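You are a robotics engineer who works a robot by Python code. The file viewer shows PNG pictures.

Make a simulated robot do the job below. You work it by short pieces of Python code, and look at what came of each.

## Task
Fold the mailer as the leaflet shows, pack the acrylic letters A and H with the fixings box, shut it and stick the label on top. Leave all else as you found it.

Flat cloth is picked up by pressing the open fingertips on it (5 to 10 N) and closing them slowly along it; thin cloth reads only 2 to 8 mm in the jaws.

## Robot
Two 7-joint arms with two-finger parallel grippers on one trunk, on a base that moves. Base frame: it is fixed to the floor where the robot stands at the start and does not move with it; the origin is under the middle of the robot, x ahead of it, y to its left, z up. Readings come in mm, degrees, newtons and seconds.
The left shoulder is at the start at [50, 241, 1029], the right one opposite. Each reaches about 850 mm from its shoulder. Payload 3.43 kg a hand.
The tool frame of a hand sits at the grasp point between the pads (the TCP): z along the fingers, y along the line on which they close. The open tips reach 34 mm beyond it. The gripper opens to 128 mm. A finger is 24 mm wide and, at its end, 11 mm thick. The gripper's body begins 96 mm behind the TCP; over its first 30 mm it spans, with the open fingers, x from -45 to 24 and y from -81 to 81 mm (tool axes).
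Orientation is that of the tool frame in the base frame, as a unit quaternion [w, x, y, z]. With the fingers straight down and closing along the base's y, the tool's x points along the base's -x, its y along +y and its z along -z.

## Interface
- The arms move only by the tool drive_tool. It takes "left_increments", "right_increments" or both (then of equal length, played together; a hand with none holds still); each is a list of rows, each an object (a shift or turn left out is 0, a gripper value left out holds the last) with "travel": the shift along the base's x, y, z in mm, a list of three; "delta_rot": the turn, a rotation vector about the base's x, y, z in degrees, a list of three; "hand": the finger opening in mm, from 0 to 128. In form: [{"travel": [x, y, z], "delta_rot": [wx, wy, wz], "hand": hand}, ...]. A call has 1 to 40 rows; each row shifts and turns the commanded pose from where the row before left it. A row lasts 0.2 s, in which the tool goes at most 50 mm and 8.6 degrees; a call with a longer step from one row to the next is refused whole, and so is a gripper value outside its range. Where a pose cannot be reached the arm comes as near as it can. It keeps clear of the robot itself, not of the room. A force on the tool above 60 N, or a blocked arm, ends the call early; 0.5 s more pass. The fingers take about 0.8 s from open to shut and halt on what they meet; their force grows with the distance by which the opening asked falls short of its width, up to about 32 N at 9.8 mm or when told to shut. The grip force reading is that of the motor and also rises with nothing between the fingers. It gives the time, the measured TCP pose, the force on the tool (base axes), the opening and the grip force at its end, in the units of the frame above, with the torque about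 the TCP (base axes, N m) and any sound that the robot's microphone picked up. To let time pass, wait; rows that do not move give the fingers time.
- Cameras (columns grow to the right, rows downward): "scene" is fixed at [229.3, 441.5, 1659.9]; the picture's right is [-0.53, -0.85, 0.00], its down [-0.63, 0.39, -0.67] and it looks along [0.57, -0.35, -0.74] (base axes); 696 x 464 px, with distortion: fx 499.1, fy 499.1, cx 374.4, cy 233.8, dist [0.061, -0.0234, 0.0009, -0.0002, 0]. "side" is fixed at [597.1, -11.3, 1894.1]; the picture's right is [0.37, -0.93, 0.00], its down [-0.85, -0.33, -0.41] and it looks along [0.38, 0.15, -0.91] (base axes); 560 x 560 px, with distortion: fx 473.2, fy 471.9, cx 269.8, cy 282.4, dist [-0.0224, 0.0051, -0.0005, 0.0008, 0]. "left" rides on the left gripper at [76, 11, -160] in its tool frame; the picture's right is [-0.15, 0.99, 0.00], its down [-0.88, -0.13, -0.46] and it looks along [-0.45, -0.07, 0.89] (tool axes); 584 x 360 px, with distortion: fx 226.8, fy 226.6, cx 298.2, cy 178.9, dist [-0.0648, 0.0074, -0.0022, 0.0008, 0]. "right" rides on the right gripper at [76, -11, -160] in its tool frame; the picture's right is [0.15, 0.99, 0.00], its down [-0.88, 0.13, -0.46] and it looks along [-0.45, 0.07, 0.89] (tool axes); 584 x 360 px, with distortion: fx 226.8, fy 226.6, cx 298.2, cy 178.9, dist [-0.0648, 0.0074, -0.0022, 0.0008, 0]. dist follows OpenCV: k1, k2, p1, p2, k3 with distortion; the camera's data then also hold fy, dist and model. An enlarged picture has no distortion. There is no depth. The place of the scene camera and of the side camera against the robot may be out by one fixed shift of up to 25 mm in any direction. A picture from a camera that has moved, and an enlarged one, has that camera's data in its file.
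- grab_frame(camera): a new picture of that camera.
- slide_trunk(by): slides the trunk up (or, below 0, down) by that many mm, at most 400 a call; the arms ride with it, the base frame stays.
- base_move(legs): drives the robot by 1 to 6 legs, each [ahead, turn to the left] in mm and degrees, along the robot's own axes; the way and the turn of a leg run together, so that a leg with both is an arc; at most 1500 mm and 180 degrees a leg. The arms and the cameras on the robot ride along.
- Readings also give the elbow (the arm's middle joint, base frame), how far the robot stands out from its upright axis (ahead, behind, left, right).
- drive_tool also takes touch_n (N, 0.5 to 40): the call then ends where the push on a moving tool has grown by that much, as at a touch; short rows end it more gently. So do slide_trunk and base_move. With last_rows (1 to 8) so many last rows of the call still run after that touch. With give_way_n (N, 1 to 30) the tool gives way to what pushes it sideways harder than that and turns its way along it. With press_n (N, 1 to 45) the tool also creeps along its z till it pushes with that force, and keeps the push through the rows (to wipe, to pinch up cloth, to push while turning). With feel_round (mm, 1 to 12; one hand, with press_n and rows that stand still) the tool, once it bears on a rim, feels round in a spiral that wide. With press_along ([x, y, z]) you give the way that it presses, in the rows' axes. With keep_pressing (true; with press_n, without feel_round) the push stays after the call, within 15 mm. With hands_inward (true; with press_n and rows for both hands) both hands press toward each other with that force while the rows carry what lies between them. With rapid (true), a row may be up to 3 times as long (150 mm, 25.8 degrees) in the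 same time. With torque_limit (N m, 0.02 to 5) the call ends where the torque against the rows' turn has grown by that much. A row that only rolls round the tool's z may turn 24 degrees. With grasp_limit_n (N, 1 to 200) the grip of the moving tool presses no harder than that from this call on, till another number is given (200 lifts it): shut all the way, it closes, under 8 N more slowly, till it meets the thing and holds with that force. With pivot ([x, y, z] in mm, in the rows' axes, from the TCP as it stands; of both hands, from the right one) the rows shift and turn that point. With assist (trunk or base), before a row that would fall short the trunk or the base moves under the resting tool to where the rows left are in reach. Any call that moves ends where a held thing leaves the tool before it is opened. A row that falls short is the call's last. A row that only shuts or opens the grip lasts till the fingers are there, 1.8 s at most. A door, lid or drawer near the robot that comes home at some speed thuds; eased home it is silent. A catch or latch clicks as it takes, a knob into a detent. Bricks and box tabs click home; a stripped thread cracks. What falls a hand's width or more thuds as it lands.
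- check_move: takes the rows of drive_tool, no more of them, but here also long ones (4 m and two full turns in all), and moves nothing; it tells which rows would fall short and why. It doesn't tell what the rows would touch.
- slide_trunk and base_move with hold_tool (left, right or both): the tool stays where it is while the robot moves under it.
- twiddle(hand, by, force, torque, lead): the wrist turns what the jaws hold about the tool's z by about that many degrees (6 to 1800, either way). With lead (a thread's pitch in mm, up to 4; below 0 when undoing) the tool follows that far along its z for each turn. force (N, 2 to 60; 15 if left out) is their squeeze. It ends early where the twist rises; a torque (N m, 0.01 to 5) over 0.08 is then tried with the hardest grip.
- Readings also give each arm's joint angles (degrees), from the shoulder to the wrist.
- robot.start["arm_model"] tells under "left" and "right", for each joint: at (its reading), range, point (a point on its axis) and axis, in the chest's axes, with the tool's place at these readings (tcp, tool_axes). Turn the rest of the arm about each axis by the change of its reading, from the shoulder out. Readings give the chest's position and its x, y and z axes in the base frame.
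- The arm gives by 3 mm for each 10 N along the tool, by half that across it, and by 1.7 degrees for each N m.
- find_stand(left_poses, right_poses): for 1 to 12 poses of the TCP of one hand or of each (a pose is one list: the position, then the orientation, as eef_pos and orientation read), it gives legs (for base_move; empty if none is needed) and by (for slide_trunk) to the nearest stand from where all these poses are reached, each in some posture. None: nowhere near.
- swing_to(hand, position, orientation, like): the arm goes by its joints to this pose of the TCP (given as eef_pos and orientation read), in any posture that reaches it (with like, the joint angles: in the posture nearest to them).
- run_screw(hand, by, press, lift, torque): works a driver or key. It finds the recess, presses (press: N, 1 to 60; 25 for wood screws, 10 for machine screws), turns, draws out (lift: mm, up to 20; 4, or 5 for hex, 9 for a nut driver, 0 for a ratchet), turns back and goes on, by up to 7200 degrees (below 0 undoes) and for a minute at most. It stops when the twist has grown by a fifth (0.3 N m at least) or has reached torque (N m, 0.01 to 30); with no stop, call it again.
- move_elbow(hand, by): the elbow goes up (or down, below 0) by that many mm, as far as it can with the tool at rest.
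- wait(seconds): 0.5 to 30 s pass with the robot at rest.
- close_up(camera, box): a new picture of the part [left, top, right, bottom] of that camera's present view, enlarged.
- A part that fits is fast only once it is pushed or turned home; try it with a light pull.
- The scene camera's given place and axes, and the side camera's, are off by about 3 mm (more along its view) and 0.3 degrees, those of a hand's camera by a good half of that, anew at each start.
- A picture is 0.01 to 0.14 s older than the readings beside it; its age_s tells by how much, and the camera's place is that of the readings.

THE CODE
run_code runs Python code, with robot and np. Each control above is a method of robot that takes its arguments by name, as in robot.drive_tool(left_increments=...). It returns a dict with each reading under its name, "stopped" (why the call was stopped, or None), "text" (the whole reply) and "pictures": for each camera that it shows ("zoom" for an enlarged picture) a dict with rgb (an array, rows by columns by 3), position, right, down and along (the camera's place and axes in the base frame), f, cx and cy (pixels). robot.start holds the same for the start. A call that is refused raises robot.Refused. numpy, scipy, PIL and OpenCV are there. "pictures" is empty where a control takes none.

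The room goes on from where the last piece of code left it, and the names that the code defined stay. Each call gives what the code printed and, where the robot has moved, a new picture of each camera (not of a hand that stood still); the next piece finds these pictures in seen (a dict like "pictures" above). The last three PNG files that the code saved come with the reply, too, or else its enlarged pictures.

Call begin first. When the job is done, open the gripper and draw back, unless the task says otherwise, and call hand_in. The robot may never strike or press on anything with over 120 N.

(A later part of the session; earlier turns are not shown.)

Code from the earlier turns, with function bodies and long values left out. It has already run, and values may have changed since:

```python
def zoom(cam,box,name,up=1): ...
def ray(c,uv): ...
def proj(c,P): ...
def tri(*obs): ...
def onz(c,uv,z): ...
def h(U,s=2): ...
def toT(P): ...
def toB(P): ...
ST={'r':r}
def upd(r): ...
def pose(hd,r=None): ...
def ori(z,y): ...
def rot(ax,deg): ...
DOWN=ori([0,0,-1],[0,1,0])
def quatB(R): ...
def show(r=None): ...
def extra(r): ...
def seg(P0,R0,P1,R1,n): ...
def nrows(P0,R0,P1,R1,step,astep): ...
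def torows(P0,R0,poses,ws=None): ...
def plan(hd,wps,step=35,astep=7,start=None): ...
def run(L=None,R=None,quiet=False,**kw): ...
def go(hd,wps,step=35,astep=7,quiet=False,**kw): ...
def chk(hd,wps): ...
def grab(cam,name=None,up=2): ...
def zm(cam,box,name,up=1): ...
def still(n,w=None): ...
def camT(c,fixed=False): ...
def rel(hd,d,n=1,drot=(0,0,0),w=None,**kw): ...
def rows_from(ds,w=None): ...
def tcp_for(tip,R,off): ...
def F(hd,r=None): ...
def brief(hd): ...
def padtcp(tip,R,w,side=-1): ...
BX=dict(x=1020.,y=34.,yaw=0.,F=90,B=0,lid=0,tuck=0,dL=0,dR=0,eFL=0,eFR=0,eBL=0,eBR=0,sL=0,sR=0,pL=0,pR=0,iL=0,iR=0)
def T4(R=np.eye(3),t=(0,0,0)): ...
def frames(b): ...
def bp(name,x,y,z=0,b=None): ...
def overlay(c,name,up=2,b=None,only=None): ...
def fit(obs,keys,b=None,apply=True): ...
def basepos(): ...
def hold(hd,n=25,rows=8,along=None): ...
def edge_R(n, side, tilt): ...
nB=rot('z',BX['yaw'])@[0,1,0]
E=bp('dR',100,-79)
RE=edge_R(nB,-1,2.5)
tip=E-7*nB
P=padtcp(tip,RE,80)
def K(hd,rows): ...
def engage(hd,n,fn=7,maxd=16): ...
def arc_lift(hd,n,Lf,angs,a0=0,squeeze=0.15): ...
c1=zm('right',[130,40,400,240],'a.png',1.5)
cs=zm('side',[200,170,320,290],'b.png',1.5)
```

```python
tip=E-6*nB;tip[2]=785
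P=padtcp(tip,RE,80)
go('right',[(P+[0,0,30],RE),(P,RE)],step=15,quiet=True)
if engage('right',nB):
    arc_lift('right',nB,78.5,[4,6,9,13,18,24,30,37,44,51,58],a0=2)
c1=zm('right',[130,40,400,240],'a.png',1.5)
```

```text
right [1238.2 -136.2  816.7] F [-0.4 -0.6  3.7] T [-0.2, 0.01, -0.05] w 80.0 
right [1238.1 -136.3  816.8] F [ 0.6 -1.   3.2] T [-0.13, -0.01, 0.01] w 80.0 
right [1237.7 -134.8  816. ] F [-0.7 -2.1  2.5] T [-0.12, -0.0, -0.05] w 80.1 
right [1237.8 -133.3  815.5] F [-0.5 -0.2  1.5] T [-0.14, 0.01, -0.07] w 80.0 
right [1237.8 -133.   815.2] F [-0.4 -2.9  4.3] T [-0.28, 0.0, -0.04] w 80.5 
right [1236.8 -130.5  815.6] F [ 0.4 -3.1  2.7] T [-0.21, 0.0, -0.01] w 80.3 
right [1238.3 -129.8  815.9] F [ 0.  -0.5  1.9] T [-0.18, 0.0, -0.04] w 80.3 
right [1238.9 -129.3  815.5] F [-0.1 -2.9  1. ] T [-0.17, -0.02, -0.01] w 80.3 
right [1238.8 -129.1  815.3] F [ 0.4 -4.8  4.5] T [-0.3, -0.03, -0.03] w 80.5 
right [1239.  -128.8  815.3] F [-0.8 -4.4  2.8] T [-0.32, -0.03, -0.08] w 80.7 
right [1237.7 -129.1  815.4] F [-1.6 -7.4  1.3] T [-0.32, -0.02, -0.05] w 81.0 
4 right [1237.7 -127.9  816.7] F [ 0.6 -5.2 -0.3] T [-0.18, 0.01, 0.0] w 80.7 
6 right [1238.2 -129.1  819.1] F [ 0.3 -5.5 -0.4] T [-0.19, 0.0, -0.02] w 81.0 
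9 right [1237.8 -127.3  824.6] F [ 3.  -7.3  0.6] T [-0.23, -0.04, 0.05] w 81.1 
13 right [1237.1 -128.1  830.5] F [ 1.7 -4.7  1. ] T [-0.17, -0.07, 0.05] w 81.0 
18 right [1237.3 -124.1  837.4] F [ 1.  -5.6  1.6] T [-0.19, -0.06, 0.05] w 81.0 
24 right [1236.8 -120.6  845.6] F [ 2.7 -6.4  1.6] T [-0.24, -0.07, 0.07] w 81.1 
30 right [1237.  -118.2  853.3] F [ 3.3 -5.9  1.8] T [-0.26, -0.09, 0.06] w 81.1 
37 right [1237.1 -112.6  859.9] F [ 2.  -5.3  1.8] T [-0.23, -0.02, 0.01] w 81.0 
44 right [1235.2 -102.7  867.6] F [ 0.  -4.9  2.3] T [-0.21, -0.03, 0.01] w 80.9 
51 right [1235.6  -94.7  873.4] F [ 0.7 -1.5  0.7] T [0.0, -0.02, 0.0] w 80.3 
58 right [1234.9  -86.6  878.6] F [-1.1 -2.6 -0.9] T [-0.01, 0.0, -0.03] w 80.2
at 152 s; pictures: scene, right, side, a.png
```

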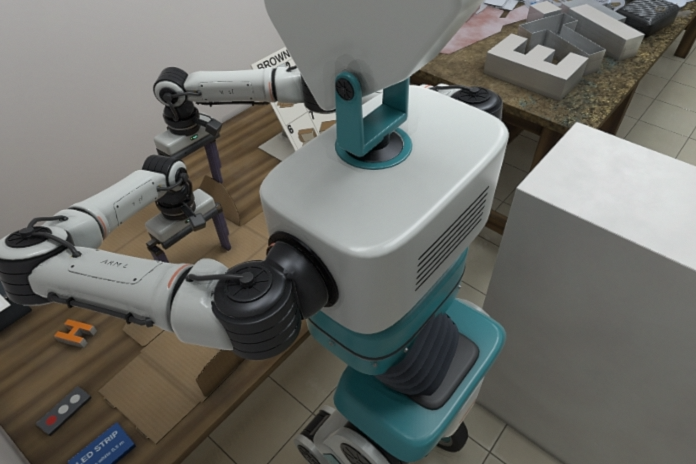

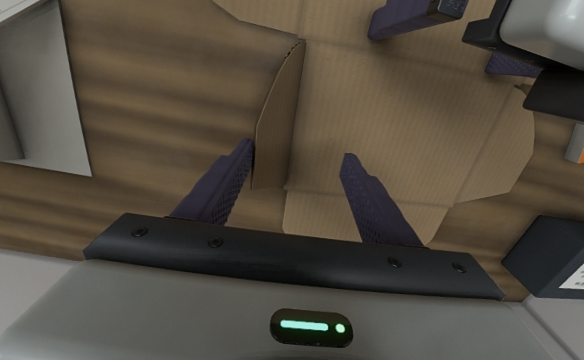

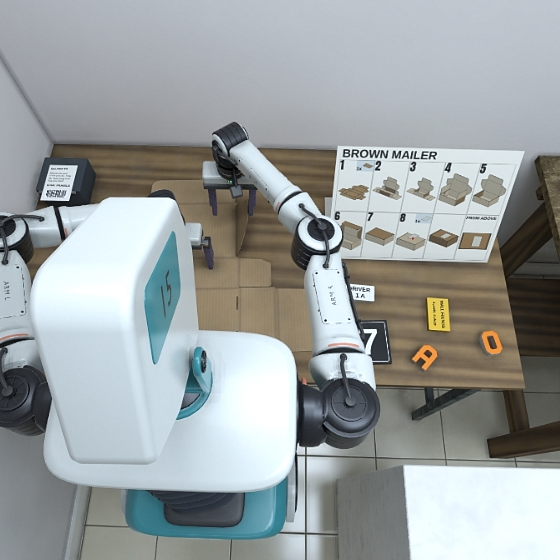

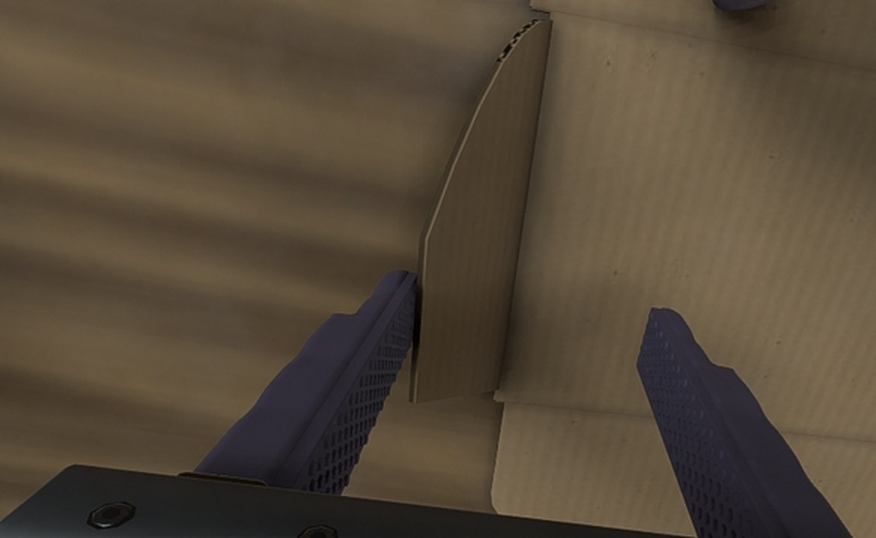

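```python
P,R=pose('right')
go('right',[(P+[0,-25,-15],R),(P+[0,-58,-15],R)],step=6)
c1=zm('right',[130,40,400,240],'a.png',1.5)
cs=zm('side',[200,170,320,290],'b.png',1.5)
BX['dR']=25
overlay(c1,'a.png',1.5);overlay(cs,'b.png',1.5)
```

```text
t 154.9 stopped: None
  left P [1109.7   38.8  817.3] z [ 0. -0. -1.] y [ 0.  1. -0.] F [-2.7  3.8 24.3] w 127.4 gf 0.0 elb [ 977.  293. 1141.] q [  86   26 -105   91  -94   73 -114]
  right P [1234.1 -145.9  863.8] z [-0.    0.05 -1.  ] y [-0.05  1.    0.05] F [ 0.4 -0.5 -0.2] w 80.1 gf 0.1 elb [ 992. -327. 1116.] q [  81    8  -84   47  -97   86 -144]
  >> right joints allow a turn about the tool's z of: [320.0, -20.0]
at 155 s; pictures: scene, right, side, a.png, b.png
```

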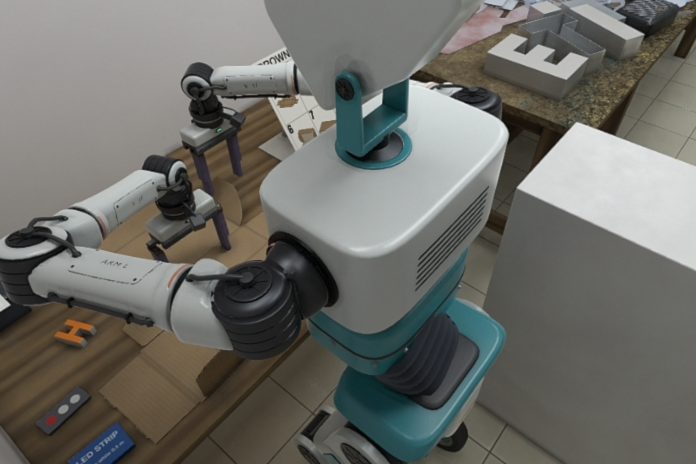

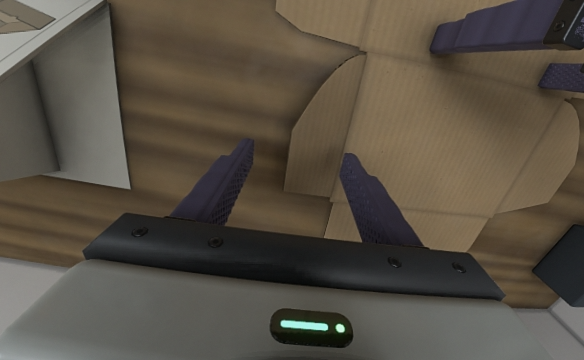

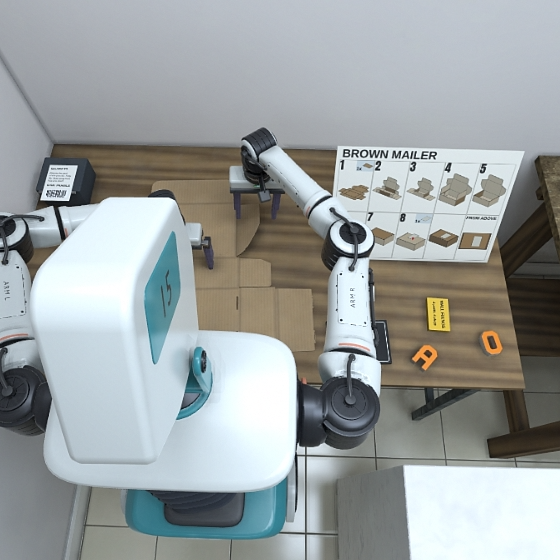

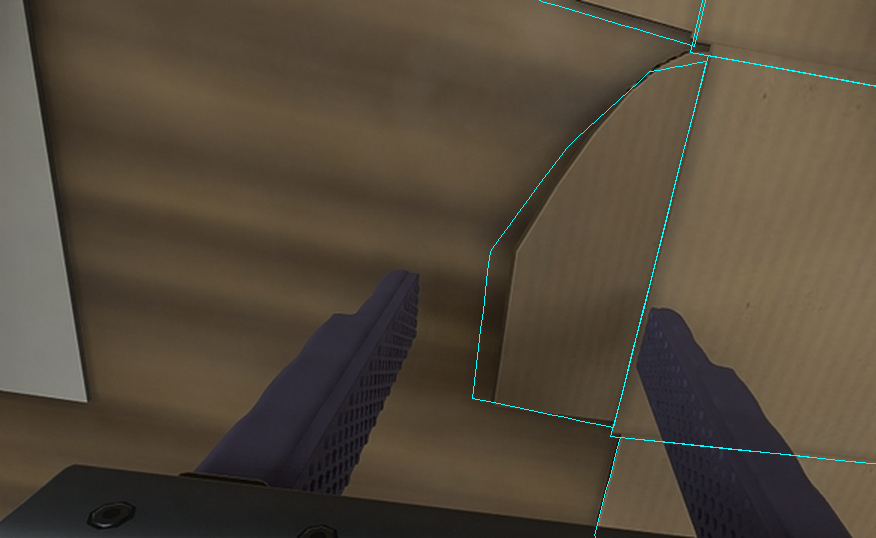

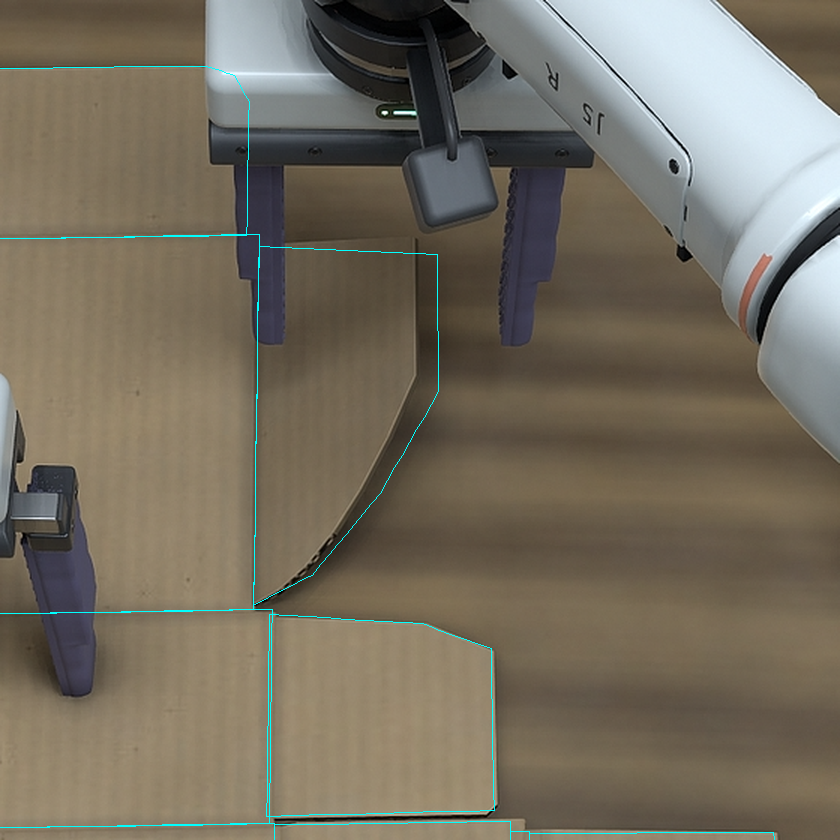

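```python
BX['dR']=36
run(L=plan('left',[([1110,45,850],DOWN)]),R=plan('right',[([1200,-160,930],DOWN)]),quiet=True)
upd(robot.base_move(legs=[[-140,0]]));basepos();show()
def RB(): return rot('z',BX['yaw'])
def B2T(x,y,z): return bp('base',x,y,z)
RL=RB()@rot('y',-45)@DOWN
PL=tcp_for(B2T(28,25,1),RL,[11,0,34]);print(PL)
RLm=RB()@rot('y',-22)@DOWN
go('left',[(tcp_for(B2T(28,25,30),RLm,[11,0,34]),RLm)])
go('left',[(PL+[0,0,25],RL)])
```

```text
robot [497.6 -62.9] -0.4 chest z 1163.9
t 158.1 stopped: None
  left P [966.2  44.3 836.1] z [ 0.  0. -1.] y [0.01 1.   0.  ] F [-0.3  0.3 -0.2] w 127.5 gf 0.0 elb [ 833.  304. 1151.] q [  88   28 -104   93  -92   75 -114]
  right P [1060.2 -157.9  928.7] z [-0.   -0.01 -1.  ] y [-0.    1.   -0.01] F [-1.   0.2 -1. ] w 80.1 gf 0.0 elb [ 850. -367. 1147.] q [  87   15  -83   64  -95   94 -132]
[965.9  47.  814.8]
t 159.4 stopped: None
  left P [980.5  48.2 850.2] z [ 0.38  0.02 -0.93] y [-0.05  1.    0.  ] F [ 0.7 -0.2  0.2] w 127.5 gf 0.1 elb [ 821.  319. 1161.] q [  91   32 -109  110 -119   71  -90]
  right P [1059.9 -158.   928.3] z [-0.01 -0.01 -1.  ] y [ 0.    1.   -0.01] F [ 0.2 -0.4  0. ] w 80.1 gf 0.0 elb [ 847. -367. 1146.] q [  87   15  -83   64  -95   94 -132]
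  >> left joints allow a turn about the tool's z of: [100.0, -300.0]
t 160.6 stopped: None
  left P [967.4  46.4 836.6] z [ 0.71  0.03 -0.71] y [-0.04  1.   -0.  ] F [ 0.3  0.1 -0.3] w 127.5 gf 0.1 elb [ 821.  316. 1127.] q [  84   30 -117  122 -156   82  -67]
  right P [1059.9 -158.1  928.3] z [-0.01 -0.01 -1.  ] y [ 0.    1.   -0.01] F [ 1.  -0.1  0.3] w 80.1 gf 0.1 elb [ 847. -367. 1146.] q [  87   15  -83   64  -95   94 -132]
  >> left joints allow a turn about the tool's z of: [130.0, -250.0]
at 161 s; pictures: scene, right, left, side
```

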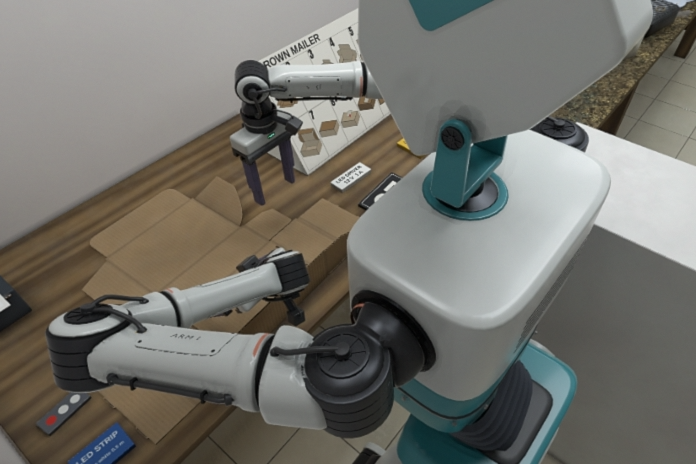

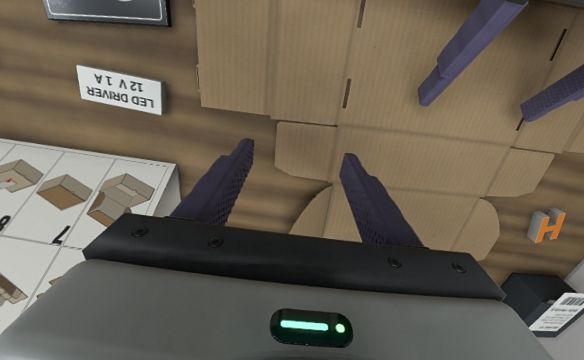

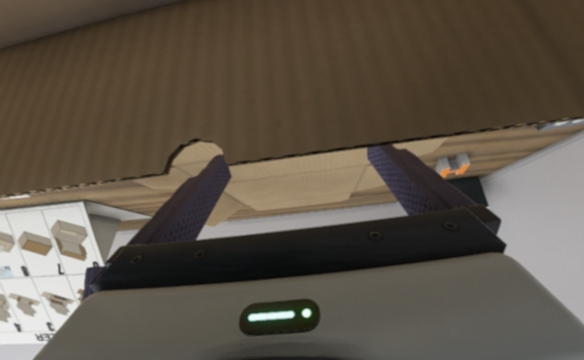

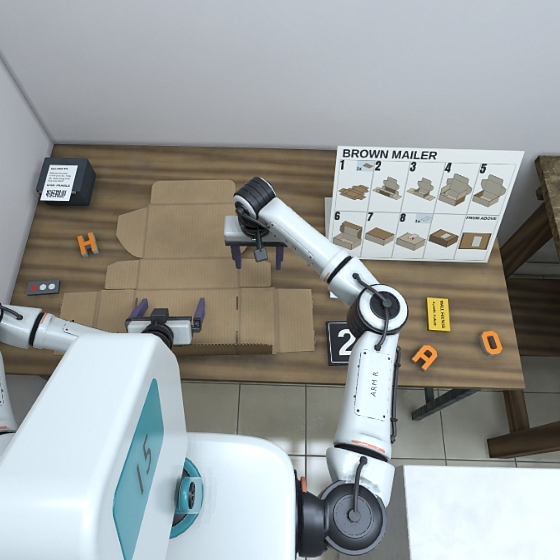

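```python
go('left',[(PL+[0,0,-6],RL)],step=3,touch_n=3,quiet=True);brief('left')
hold('left',25,8,[0,0,-1])
def stick(yaw,pitch):
    # fingers point along +Y turned by yaw toward +X, down by pitch; camera on top
    y_,p=np.radians([yaw,pitch]);d=np.array([np.sin(y_)*np.cos(p),np.cos(y_)*np.cos(p),-np.sin(p)])
    x=np.array([np.sin(y_)*np.sin(p),np.cos(y_)*np.sin(p),np.cos(p)])
    return RB()@np.stack([x,np.cross(d,x),d],1)
def tipP(tip,R): return tcp_for(tip,R,[0,0,34])
Ra=stick(35,90);Rb=stick(35,55);Rc=stick(35,25)
Rm=rot('z',-60)@DOWN
wps=[([1060,-170,940],Rm,0),([1070,-180,940],Ra),(tipP(B2T(200,-215,90),Rb),Rb),(tipP(B2T(215,-215,50),Rc),Rc)]
chk('right',wps)
```

```text
left [965.2  46.9 815.3] F [-0.  -0.6 -0.5] T [0.01, -0.0, -0.01] w 127.5 stopped in row 10 (left hand): the force on the tool changed by as much as was asked; the commanded pose now lies on the row's line, as far along as the tool got
left [969.1  44.7 814.7] F [ 0.1  0.3 25.4] T [0.17, -0.5, 0.03] w 127.5 
every row is in reach
at 165 s; pictures: scene, left, side
```

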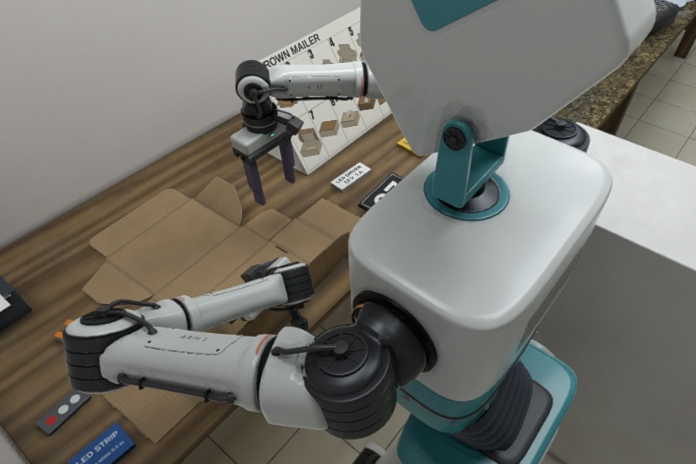

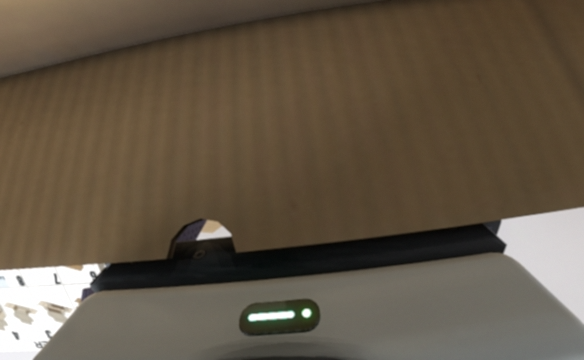

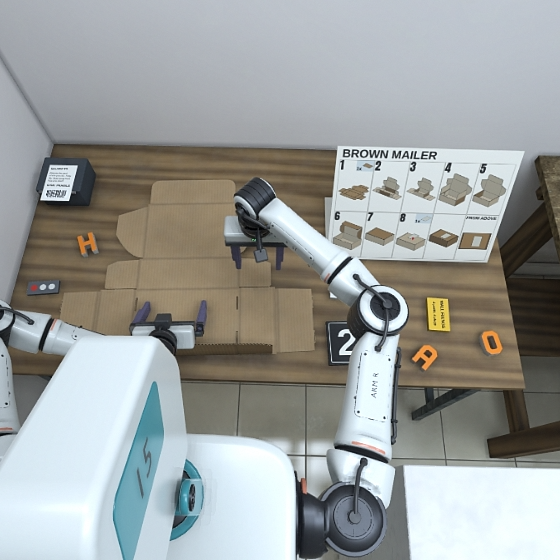

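```python
Ra=stick(50,90);Rb=stick(50,55);Rc=stick(50,25)
wps=[([1060,-170,940],Rm,0),([1070,-180,940],Ra),(tipP(B2T(190,-205,100),Rb),Rb)]
go('right',wps)
go('right',[(tipP(B2T(205,-212,50),Rc),Rc)])
c1=grab('right');overlay(c1,'a.png')
```

```text
t 171.2 stopped: None
  left P [968.9  44.4 814.7] z [ 0.73  0.04 -0.68] y [-0.05  1.    0.  ] F [-0.7  0.5 25.6] w 127.5 gf 0.1 elb [ 821.  308. 1106.] q [  80   28 -119  119 -162   82  -64]
  right P [1141.4 -189.1  908.2] z [ 0.43  0.39 -0.82] y [ 0.67 -0.74 -0.  ] F [ 0.3  0.8 -0.2] w 0.1 gf 25.0 elb [ 804. -459. 1086.] q [  72   33  -72   76 -105   59   -3]
  >> right joints allow a turn about the tool's z of: [180.0, -170.0]
t 172.7 stopped: None
  left P [968.9  44.4 814.7] z [ 0.73  0.04 -0.68] y [-0.05  1.    0.  ] F [ 0.3 -0.7 25.6] w 127.5 gf 0.1 elb [ 821.  308. 1106.] q [  80   28 -119  119 -162   82  -64]
  right P [1147.4 -202.4  845.4] z [ 0.67  0.61 -0.42] y [ 0.68 -0.74  0.  ] F [ 0.2 -1.5 -0.7] w 0.1 gf 24.8 elb [ 736. -492. 1002.] q [ 48  40 -64  78 -91  18 -32]
  >> right joints allow a turn about the tool's z of: [200.0, -140.0]
at 173 s; pictures: scene, right, side, a.png
```

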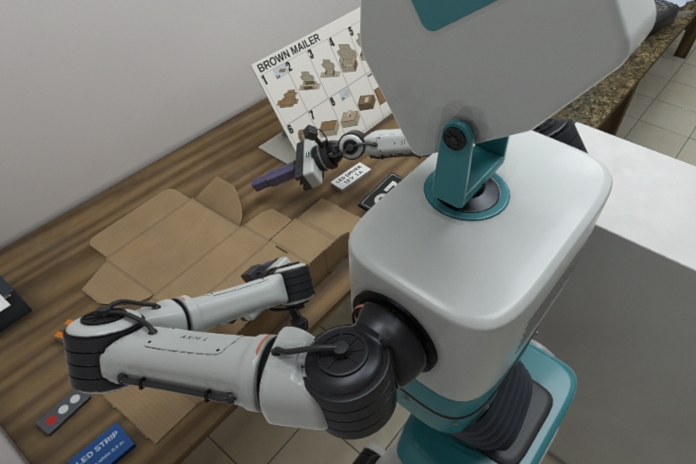

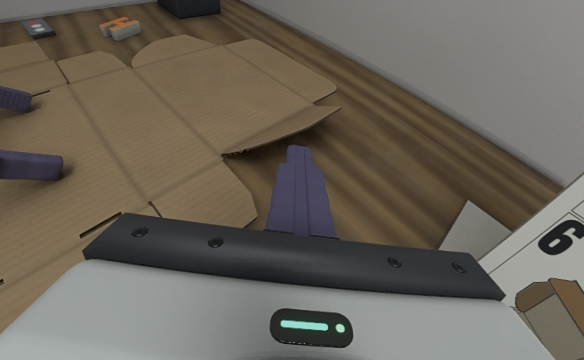

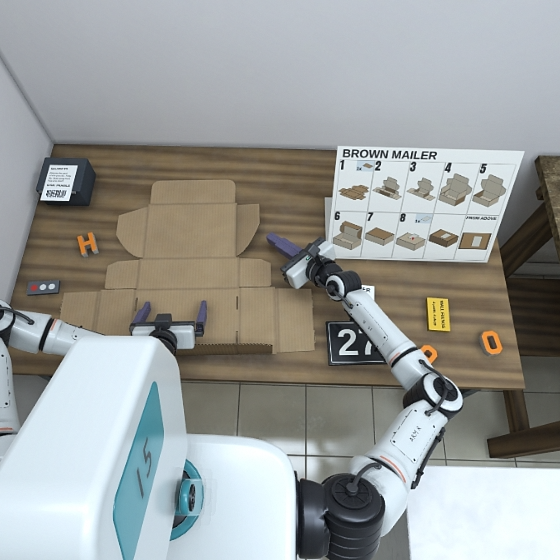

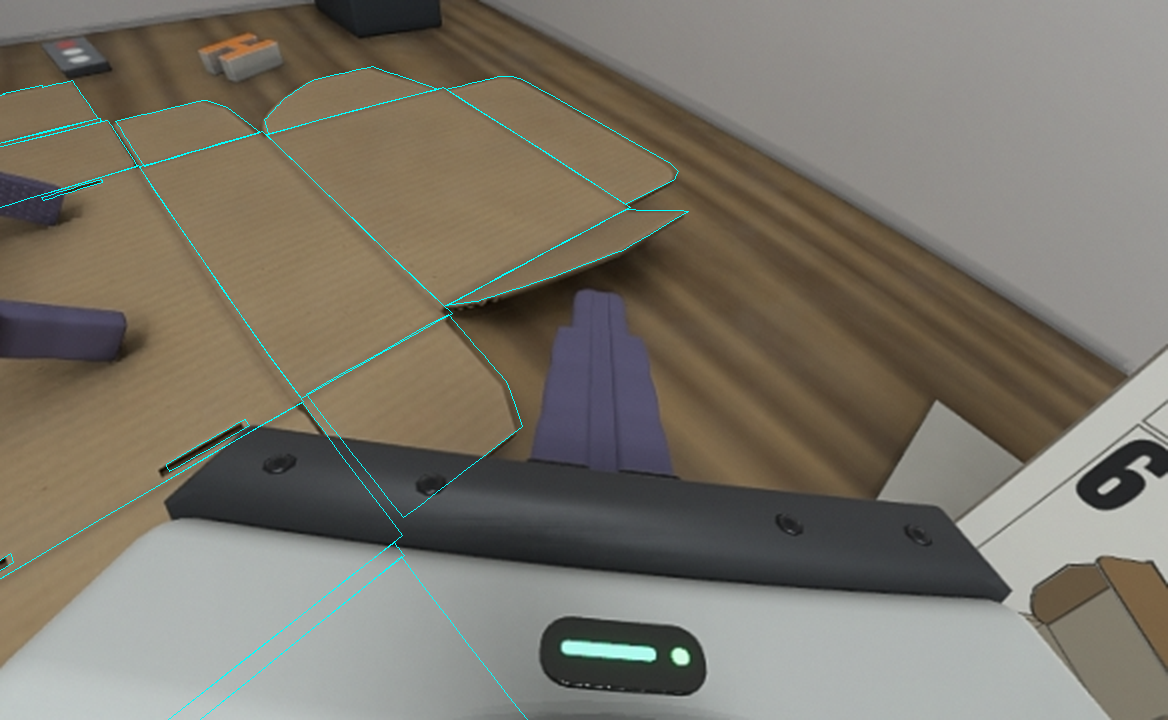

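```python
go('right',[(tipP(B2T(210,-207,13),Rc),Rc),(tipP(B2T(255,-165,12),Rc),Rc)],step=8,quiet=True);brief('right');print(toT(ST['r']['right_elbow']))
for p in [(262,-157,12),(265,-153,20),(265,-149,30),(264,-143,40),(263,-133,48),(262,-120,54),(260,-105,58)]:
    go('right',[(tipP(B2T(*p),Rc),Rc)],step=4,quiet=True);run(R=still(3),quiet=True);brief('right')
    if np.linalg.norm(F('right'))>8: break
show()
c1=grab('right');overlay(c1,'a.png')
```

```text
right [1193.2 -151.9  808.4] F [ 0.2 -0.7  0.1] T [0.01, -0.0, 0.0] w 0.1 
[ 767.3 -417.2  981.4]
right [1201.3 -144.6  810.2] F [-1.  -1.2 -0.3] T [-0.01, 0.0, 0.06] w 0.1 
right [1204.8 -140.1  815.6] F [-2.7 -2.8 -1.7] T [-0.04, 0.01, 0.01] w 0.1 
right [1204.7 -139.3  828.3] F [-1.9 -1.4 -3.1] T [-0.1, -0.02, 0.02] w 0.1 
right [1202.1 -130.3  835. ] F [-2.2 -2.8 -1.3] T [-0.08, 0.07, 0.01] w 0.1 
right [1200.9 -118.   842.2] F [-1.6 -4.  -1.9] T [-0.06, 0.06, -0.03] w 0.1 
right [1200.5 -108.6  850.6] F [ 0.  -4.  -1.6] T [-0.11, 0.02, -0.08] w 0.1 
right [1199.2  -94.9  856.8] F [ 2.7 -7.  -0.7] T [-0.17, -0.0, -0.12] w 0.1 
t 188.4 stopped: None
  left P [969.   44.4 814.7] z [ 0.73  0.04 -0.68] y [-0.05  1.    0.  ] F [-0.7  0.1 26.3] w 127.5 gf 0.1 elb [ 821.  308. 1106.] q [  80   28 -119  119 -162   82  -64]
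  right P [1199.2  -94.9  856.8] z [ 0.67  0.61 -0.42] y [ 0.68 -0.74  0.  ] F [ 2.7 -7.  -0.7] w 0.1 gf 25.4 elb [ 797. -400. 1007.] q [  58   21  -70   61 -102   17  -20]
  >> right joints allow a turn about the tool's z of: [230.0, -240.0]
at 188 s; pictures: scene, right, side, a.png
```

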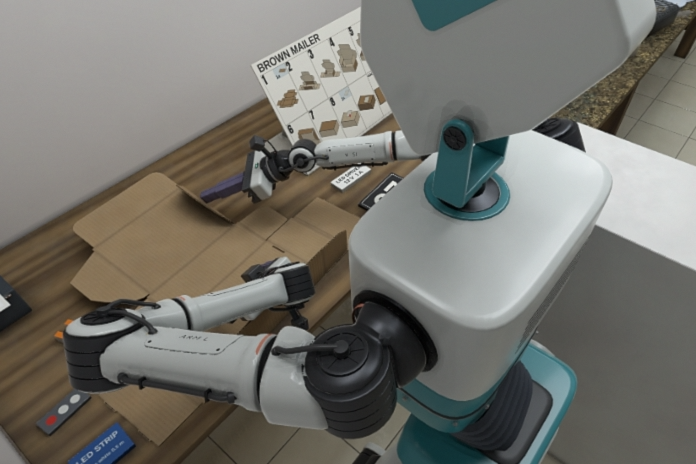

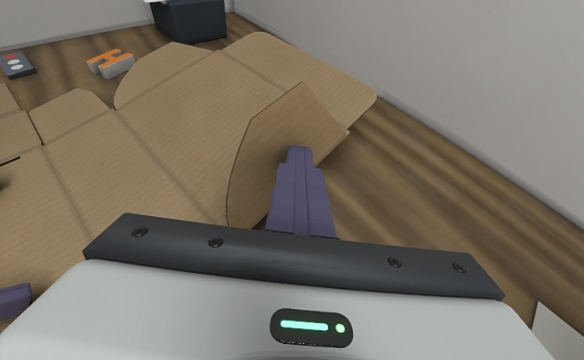

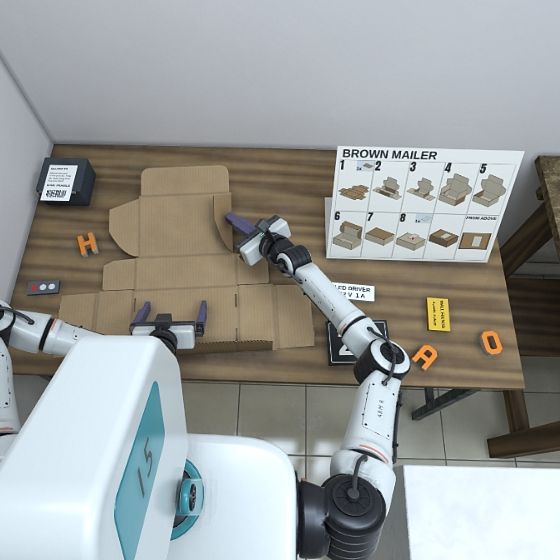

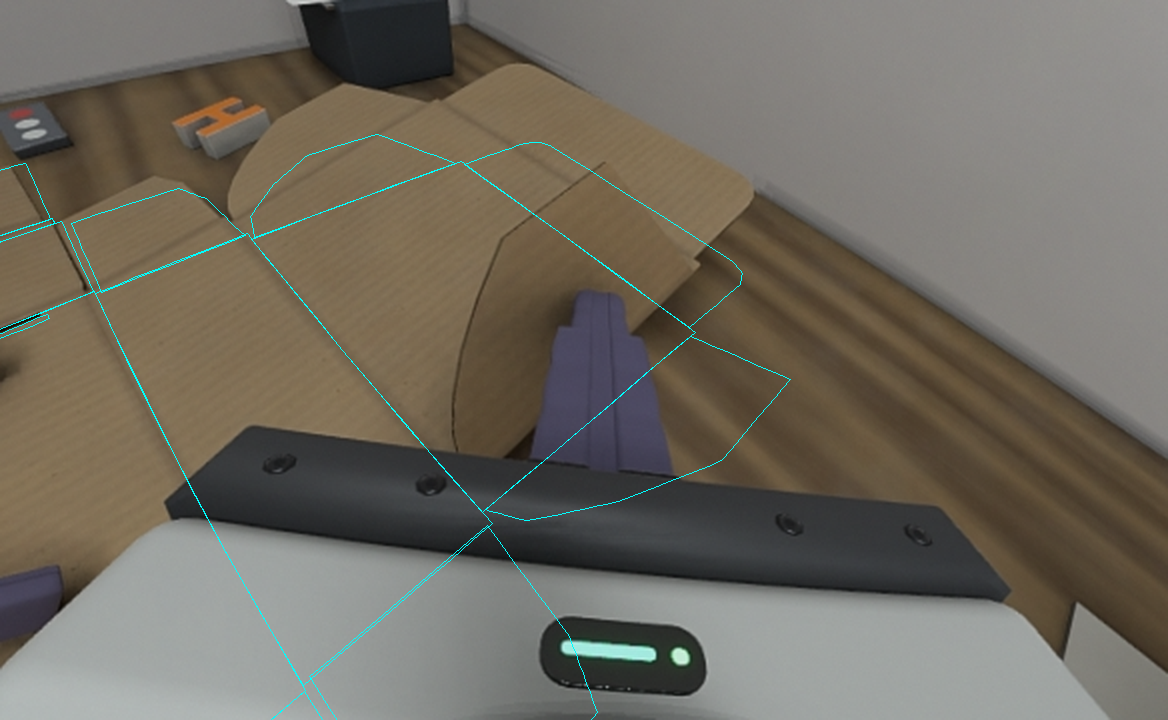

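```python
go('right',[(tipP(B2T(258,-118,45),Rc),Rc),(tipP(B2T(245,-150,35),Rc),Rc),(tipP(B2T(215,-195,60),Rc),Rc),(tipP(B2T(190,-205,120),Rb),Rb)],step=10)
cs=zm('side',[40,150,320,380],'a.png');overlay(cs,'a.png')
c1=grab('right');overlay(c1,'b.png')
```

```text
t 192.9 stopped: None
  left P [969.   44.4 814.7] z [ 0.73  0.04 -0.68] y [-0.05  1.    0.  ] F [ 0.3 -0.  26.9] w 127.5 gf 0.0 elb [ 824.  305. 1102.] q [  80   28 -119  119 -162   82  -64]
  right P [1137.2 -182.9  929.4] z [ 0.42  0.39 -0.82] y [ 0.68 -0.74 -0.01] F [-0.  -0.3 -0.2] w 0.1 gf 24.8 elb [ 803. -463. 1106.] q [  76   33  -75   78 -102   60    0]
  >> right joints allow a turn about the tool's z of: [180.0, -170.0]
at 193 s; pictures: scene, right, side, a.png, b.png
```

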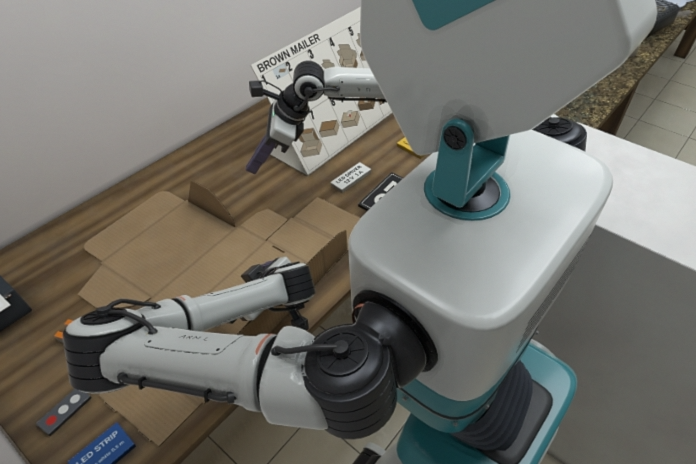

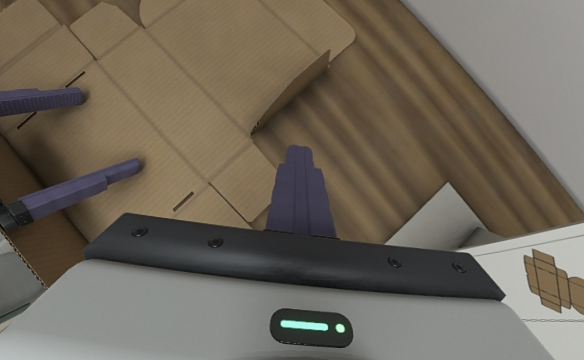

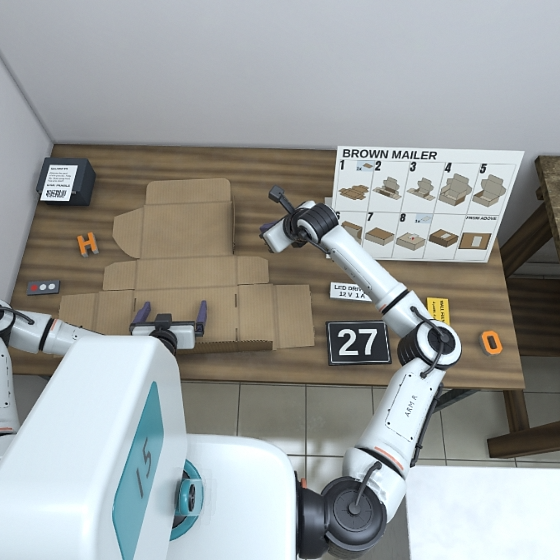

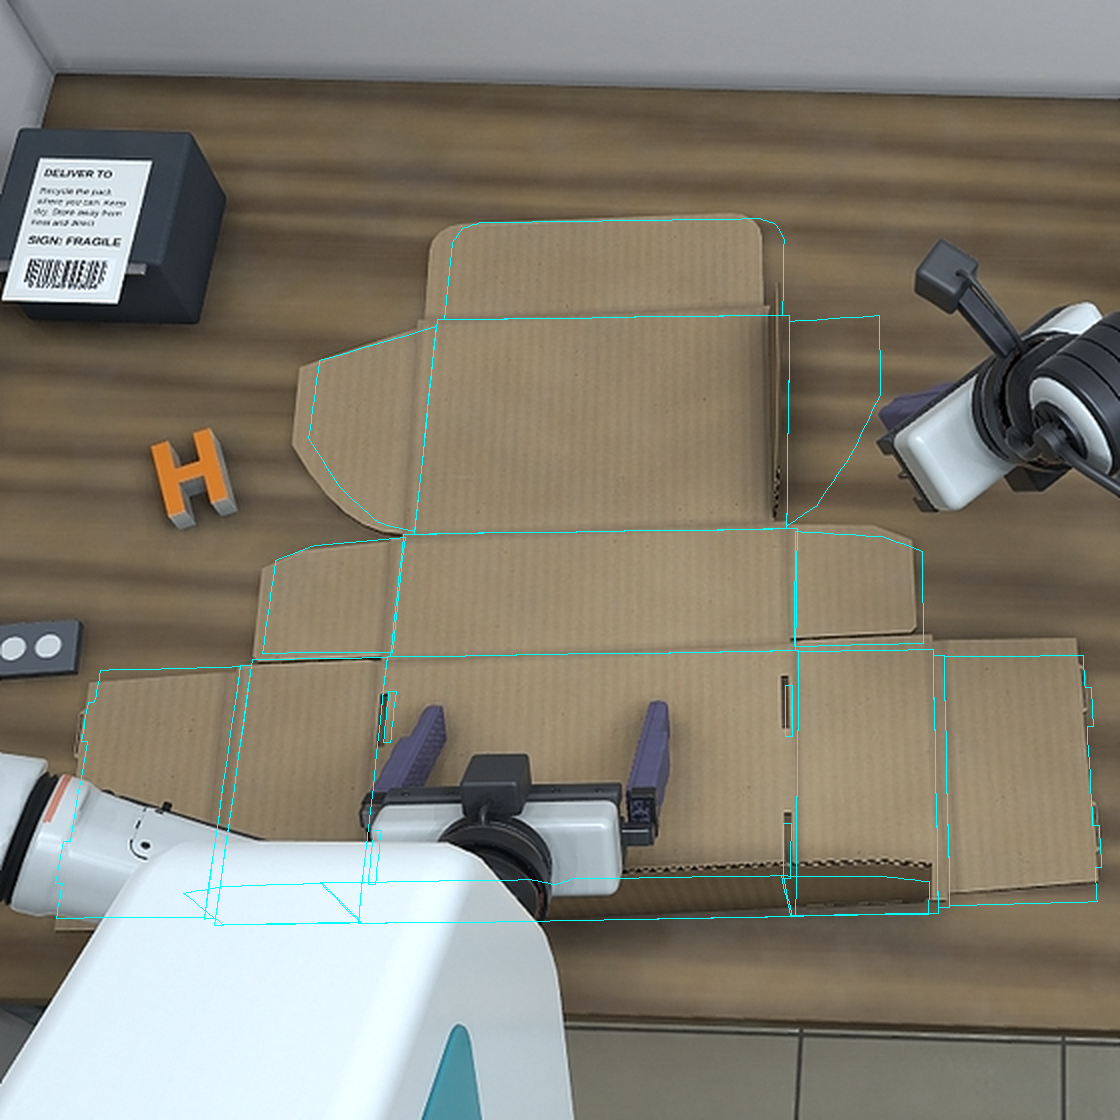

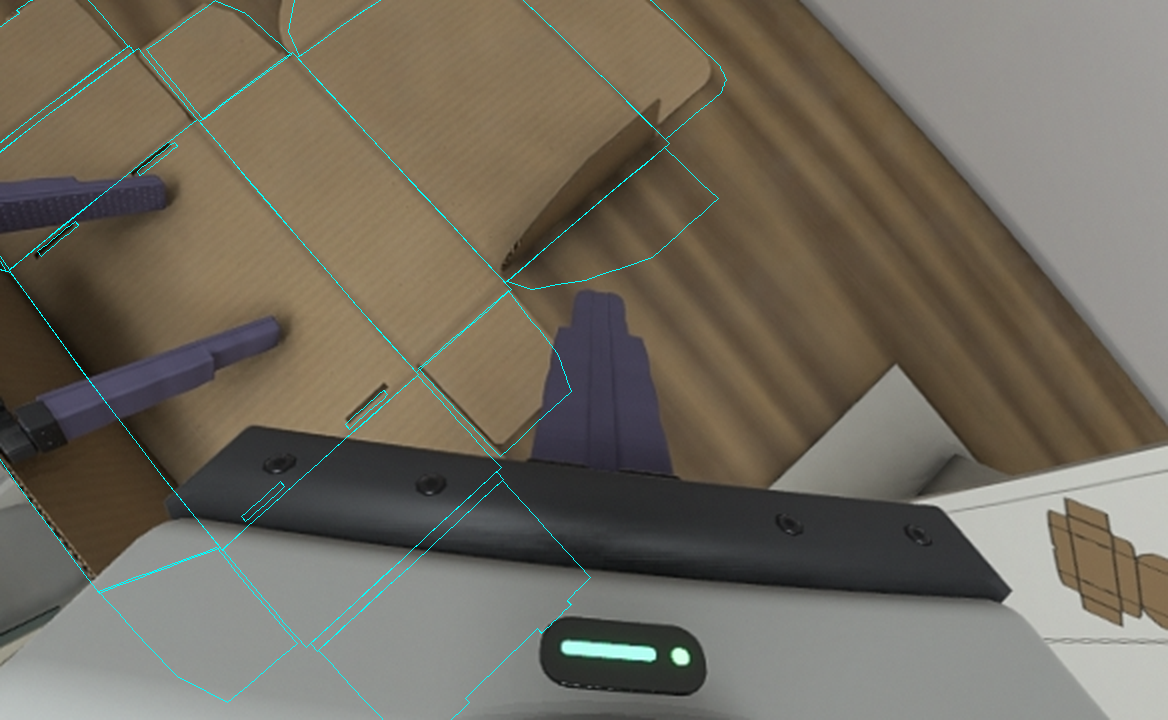

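```python
BX['dR']=85
fit([(cs,h((300,368)),'dL',(137,79)),(cs,h((785,677)),'base',(64,-127.2)),(cs,h((1076,639)),'iR',(82,-90)),(cs,h((1095,882)),'iR',(-82,-90)),(cs,h((91,682)),'iL',(82,90)),(cs,h((769,306)),'lid',(169.5,-124)),(c1,h((659,99)),'dR',(137,-79)),(cs,h((777,283)),'dR',(137,-79))],['x','y','yaw','dR'])
def pinch_pose(th,pitch,phi=90,piv=(103,-56)):
    b=dict(BX,B=th,lid=0,dR=phi);C=bp('dR',piv[0],piv[1],0,b);R=stick(90,pitch)
    return tcp_for(C,R,[0,0,21]),R
P,R=pinch_pose(0,55,BX['dR']);print(P)
go('right',[(P-70*R[:,2]+[0,0,10],R,40)],quiet=True)
go('right',[(P,R,40)],step=10)
c1=zm('right',[180,60,420,240],'a.png',1.5);overlay(c1,'a.png',1.5)
```

```text
{'x': 956.8, 'y': 23.8, 'yaw': 4.5, 'dR': 82.7} res [0.5 1.6 1.1 1.  0.8 2.1 5.9 0.9]
[1234.7  -85.9  854.7]
t 196.5 stopped: None
  left P [968.9  44.3 814.7] z [ 0.73  0.04 -0.68] y [-0.05  1.    0.  ] F [-0.3 -0.5 25.9] w 127.5 gf 0.0 elb [ 822.  304. 1106.] q [  80   28 -119  119 -162   82  -64]
  right P [1234.5  -88.1  855.8] z [ 0.57  0.05 -0.82] y [ 0.08 -1.   -0.  ] F [0.2 0.3 0. ] w 40.0 gf 0.0 elb [ 837. -239. 1093.] q [  76   -9  -81   24 -126   52   36]
  >> right joints allow a turn about the tool's z of: [140.0, -210.0]
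at 196 s; pictures: scene, right, side, a.png
```

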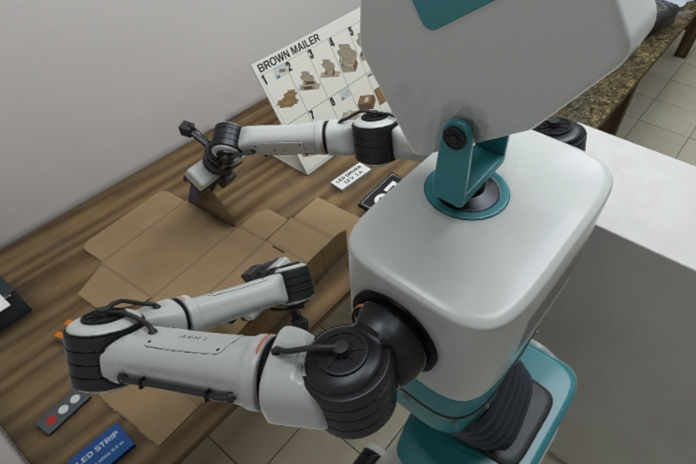

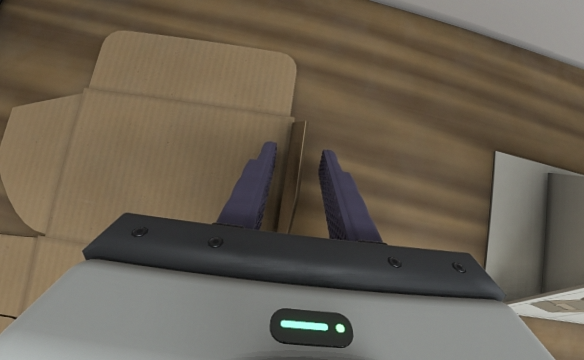

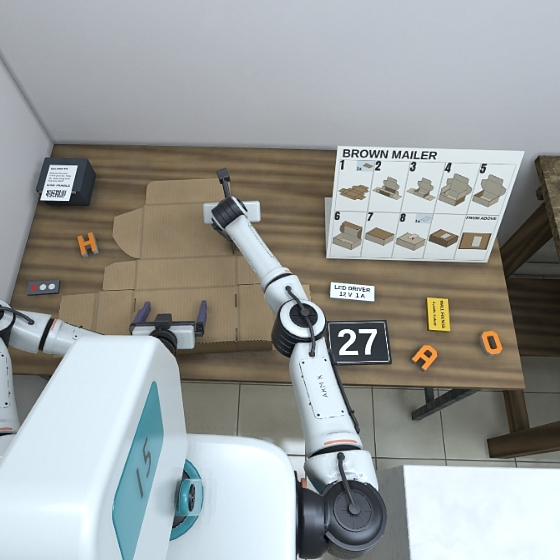

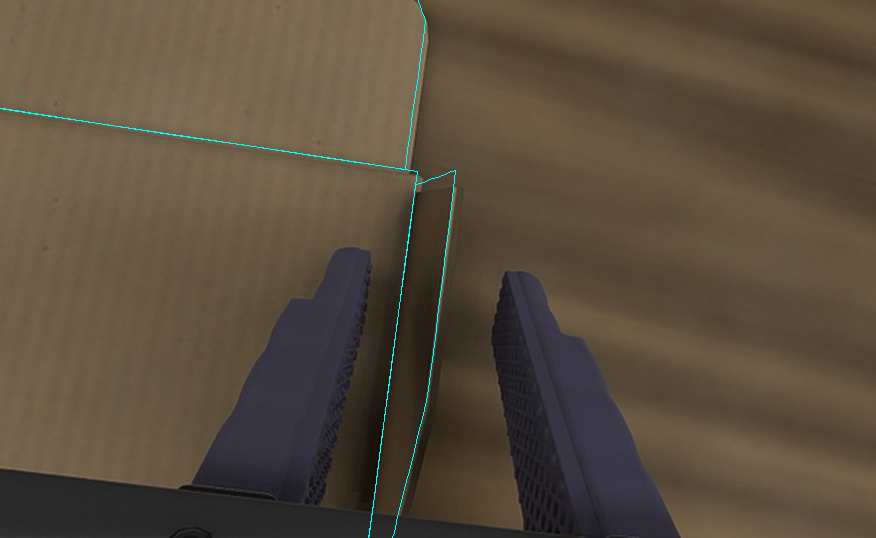

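```python
OFF=RB()@[0,-2,0]
def pp(th,pitch): 
    P,R=pinch_pose(th,pitch,90,(100,-54));return (P+OFF,R)
go('right',[pp(0,55)+(14,)],step=3,quiet=True)
run(R=still(6,0),grasp_limit_n=6)
for th in [4,10,18,28,40]:
    go('right',[pp(th,55-0.1*th)],step=6,quiet=True);run(R=still(3),quiet=True);print(th,end=' ');brief('right')
    if np.linalg.norm(F('right'))>10: break
show()
c1=zm('right',[180,60,420,240],'a.png',1.5);overlay(c1,'a.png',1.5,b=dict(BX,B=40,dR=90))
```

```text
t 200.0 stopped: None
  left P [968.8  44.4 814.7] z [ 0.73  0.04 -0.68] y [-0.05  1.    0.  ] F [-0.8 -0.5 25.8] w 127.5 gf 0.1 elb [ 821.  307. 1106.] q [  80   28 -119  119 -162   82  -64]
  right P [1230.9  -81.   851.6] z [ 0.58  0.04 -0.82] y [ 0.07 -1.   -0.  ] F [0.1 1.4 0.4] w 2.7 gf 7.5 elb [ 839. -234. 1093.] q [  76  -10  -81   23 -126   52   37]
  >> right joints allow a turn about the tool's z of: [140.0, -210.0]
4 right [1226.   -81.3  865.1] F [-2.8  1.2 -3.7] T [0.15, -0.1, 0.04] w 2.6 
10 right [1217.3  -80.   885.1] F [-4.2  1.1 -5.4] T [0.16, -0.07, 0.01] w 2.8 
18 right [1204.4  -81.5  906.7] F [-4.2  1.1 -5.5] T [0.12, -0.02, 0.0] w 2.9 
28 right [1183.2  -86.4  937.3] F [-4.6  3.5 -6.4] T [0.29, 0.08, 0.1] w 2.9 
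40 right [1154.1  -87.6  959.8] F [-0.6  3.9 -3.6] T [0.26, -0.05, 0.19] w 2.9 
t 210.4 stopped: None
  left P [969.1  44.3 814.7] z [ 0.73  0.04 -0.68] y [-0.05  1.    0.  ] F [ 0.6 -0.2 25.3] w 127.5 gf 0.0 elb [ 823.  307. 1104.] q [  80   28 -119  119 -162   82  -64]
  right P [1154.1  -87.6  959.8] z [ 0.63  0.05 -0.77] y [ 0.07 -1.   -0.  ] F [-0.6  3.9 -3.6] w 2.9 gf 7.7 elb [ 847. -356. 1126.] q [  82   12  -82   75 -133   73   62]
  >> right joints allow a turn about the tool's z of: [130.0, -250.0]
at 210 s; pictures: scene, right, side, a.png
```

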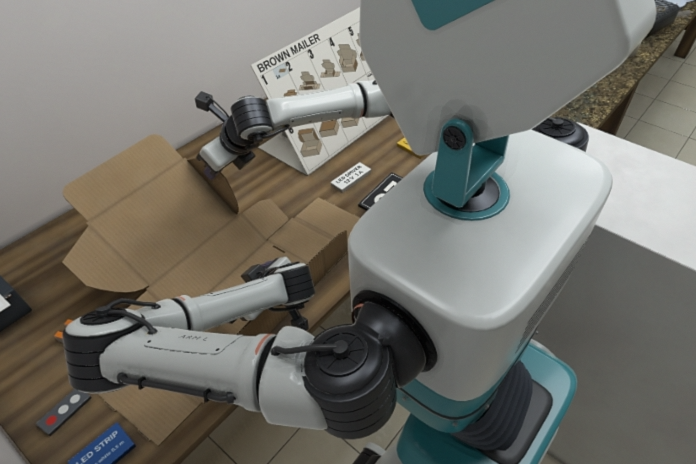

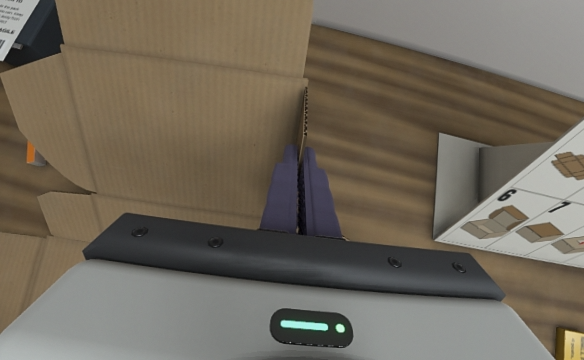

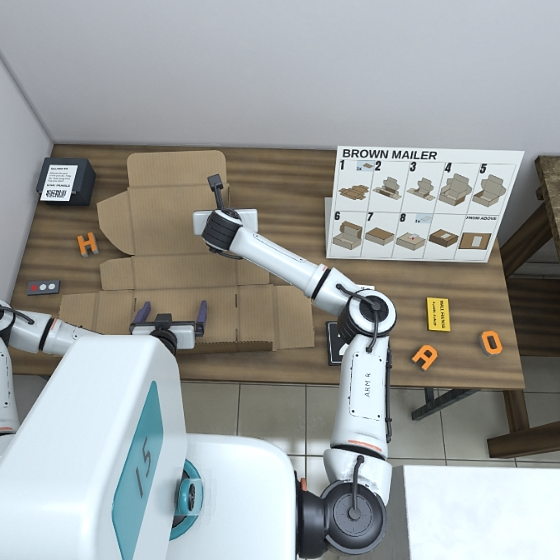

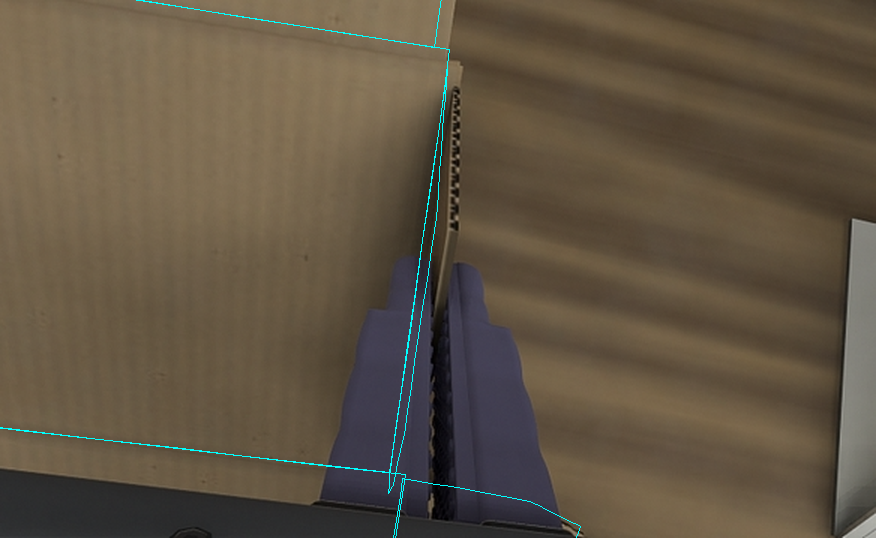

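```python
cc=zm('scene',[50,110,310,300],'a.png',2);overlay(cc,'a.png',2,b=dict(BX,B=40,dR=90))
cs=zm('side',[80,130,300,350],'b.png',2);overlay(cs,'b.png',2,b=dict(BX,B=40,dR=90))
cc2=zm('scene',[170,130,260,220],'c.png',1.5)
```

```text
at 210 s; pictures: a.png, b.png, c.png
```

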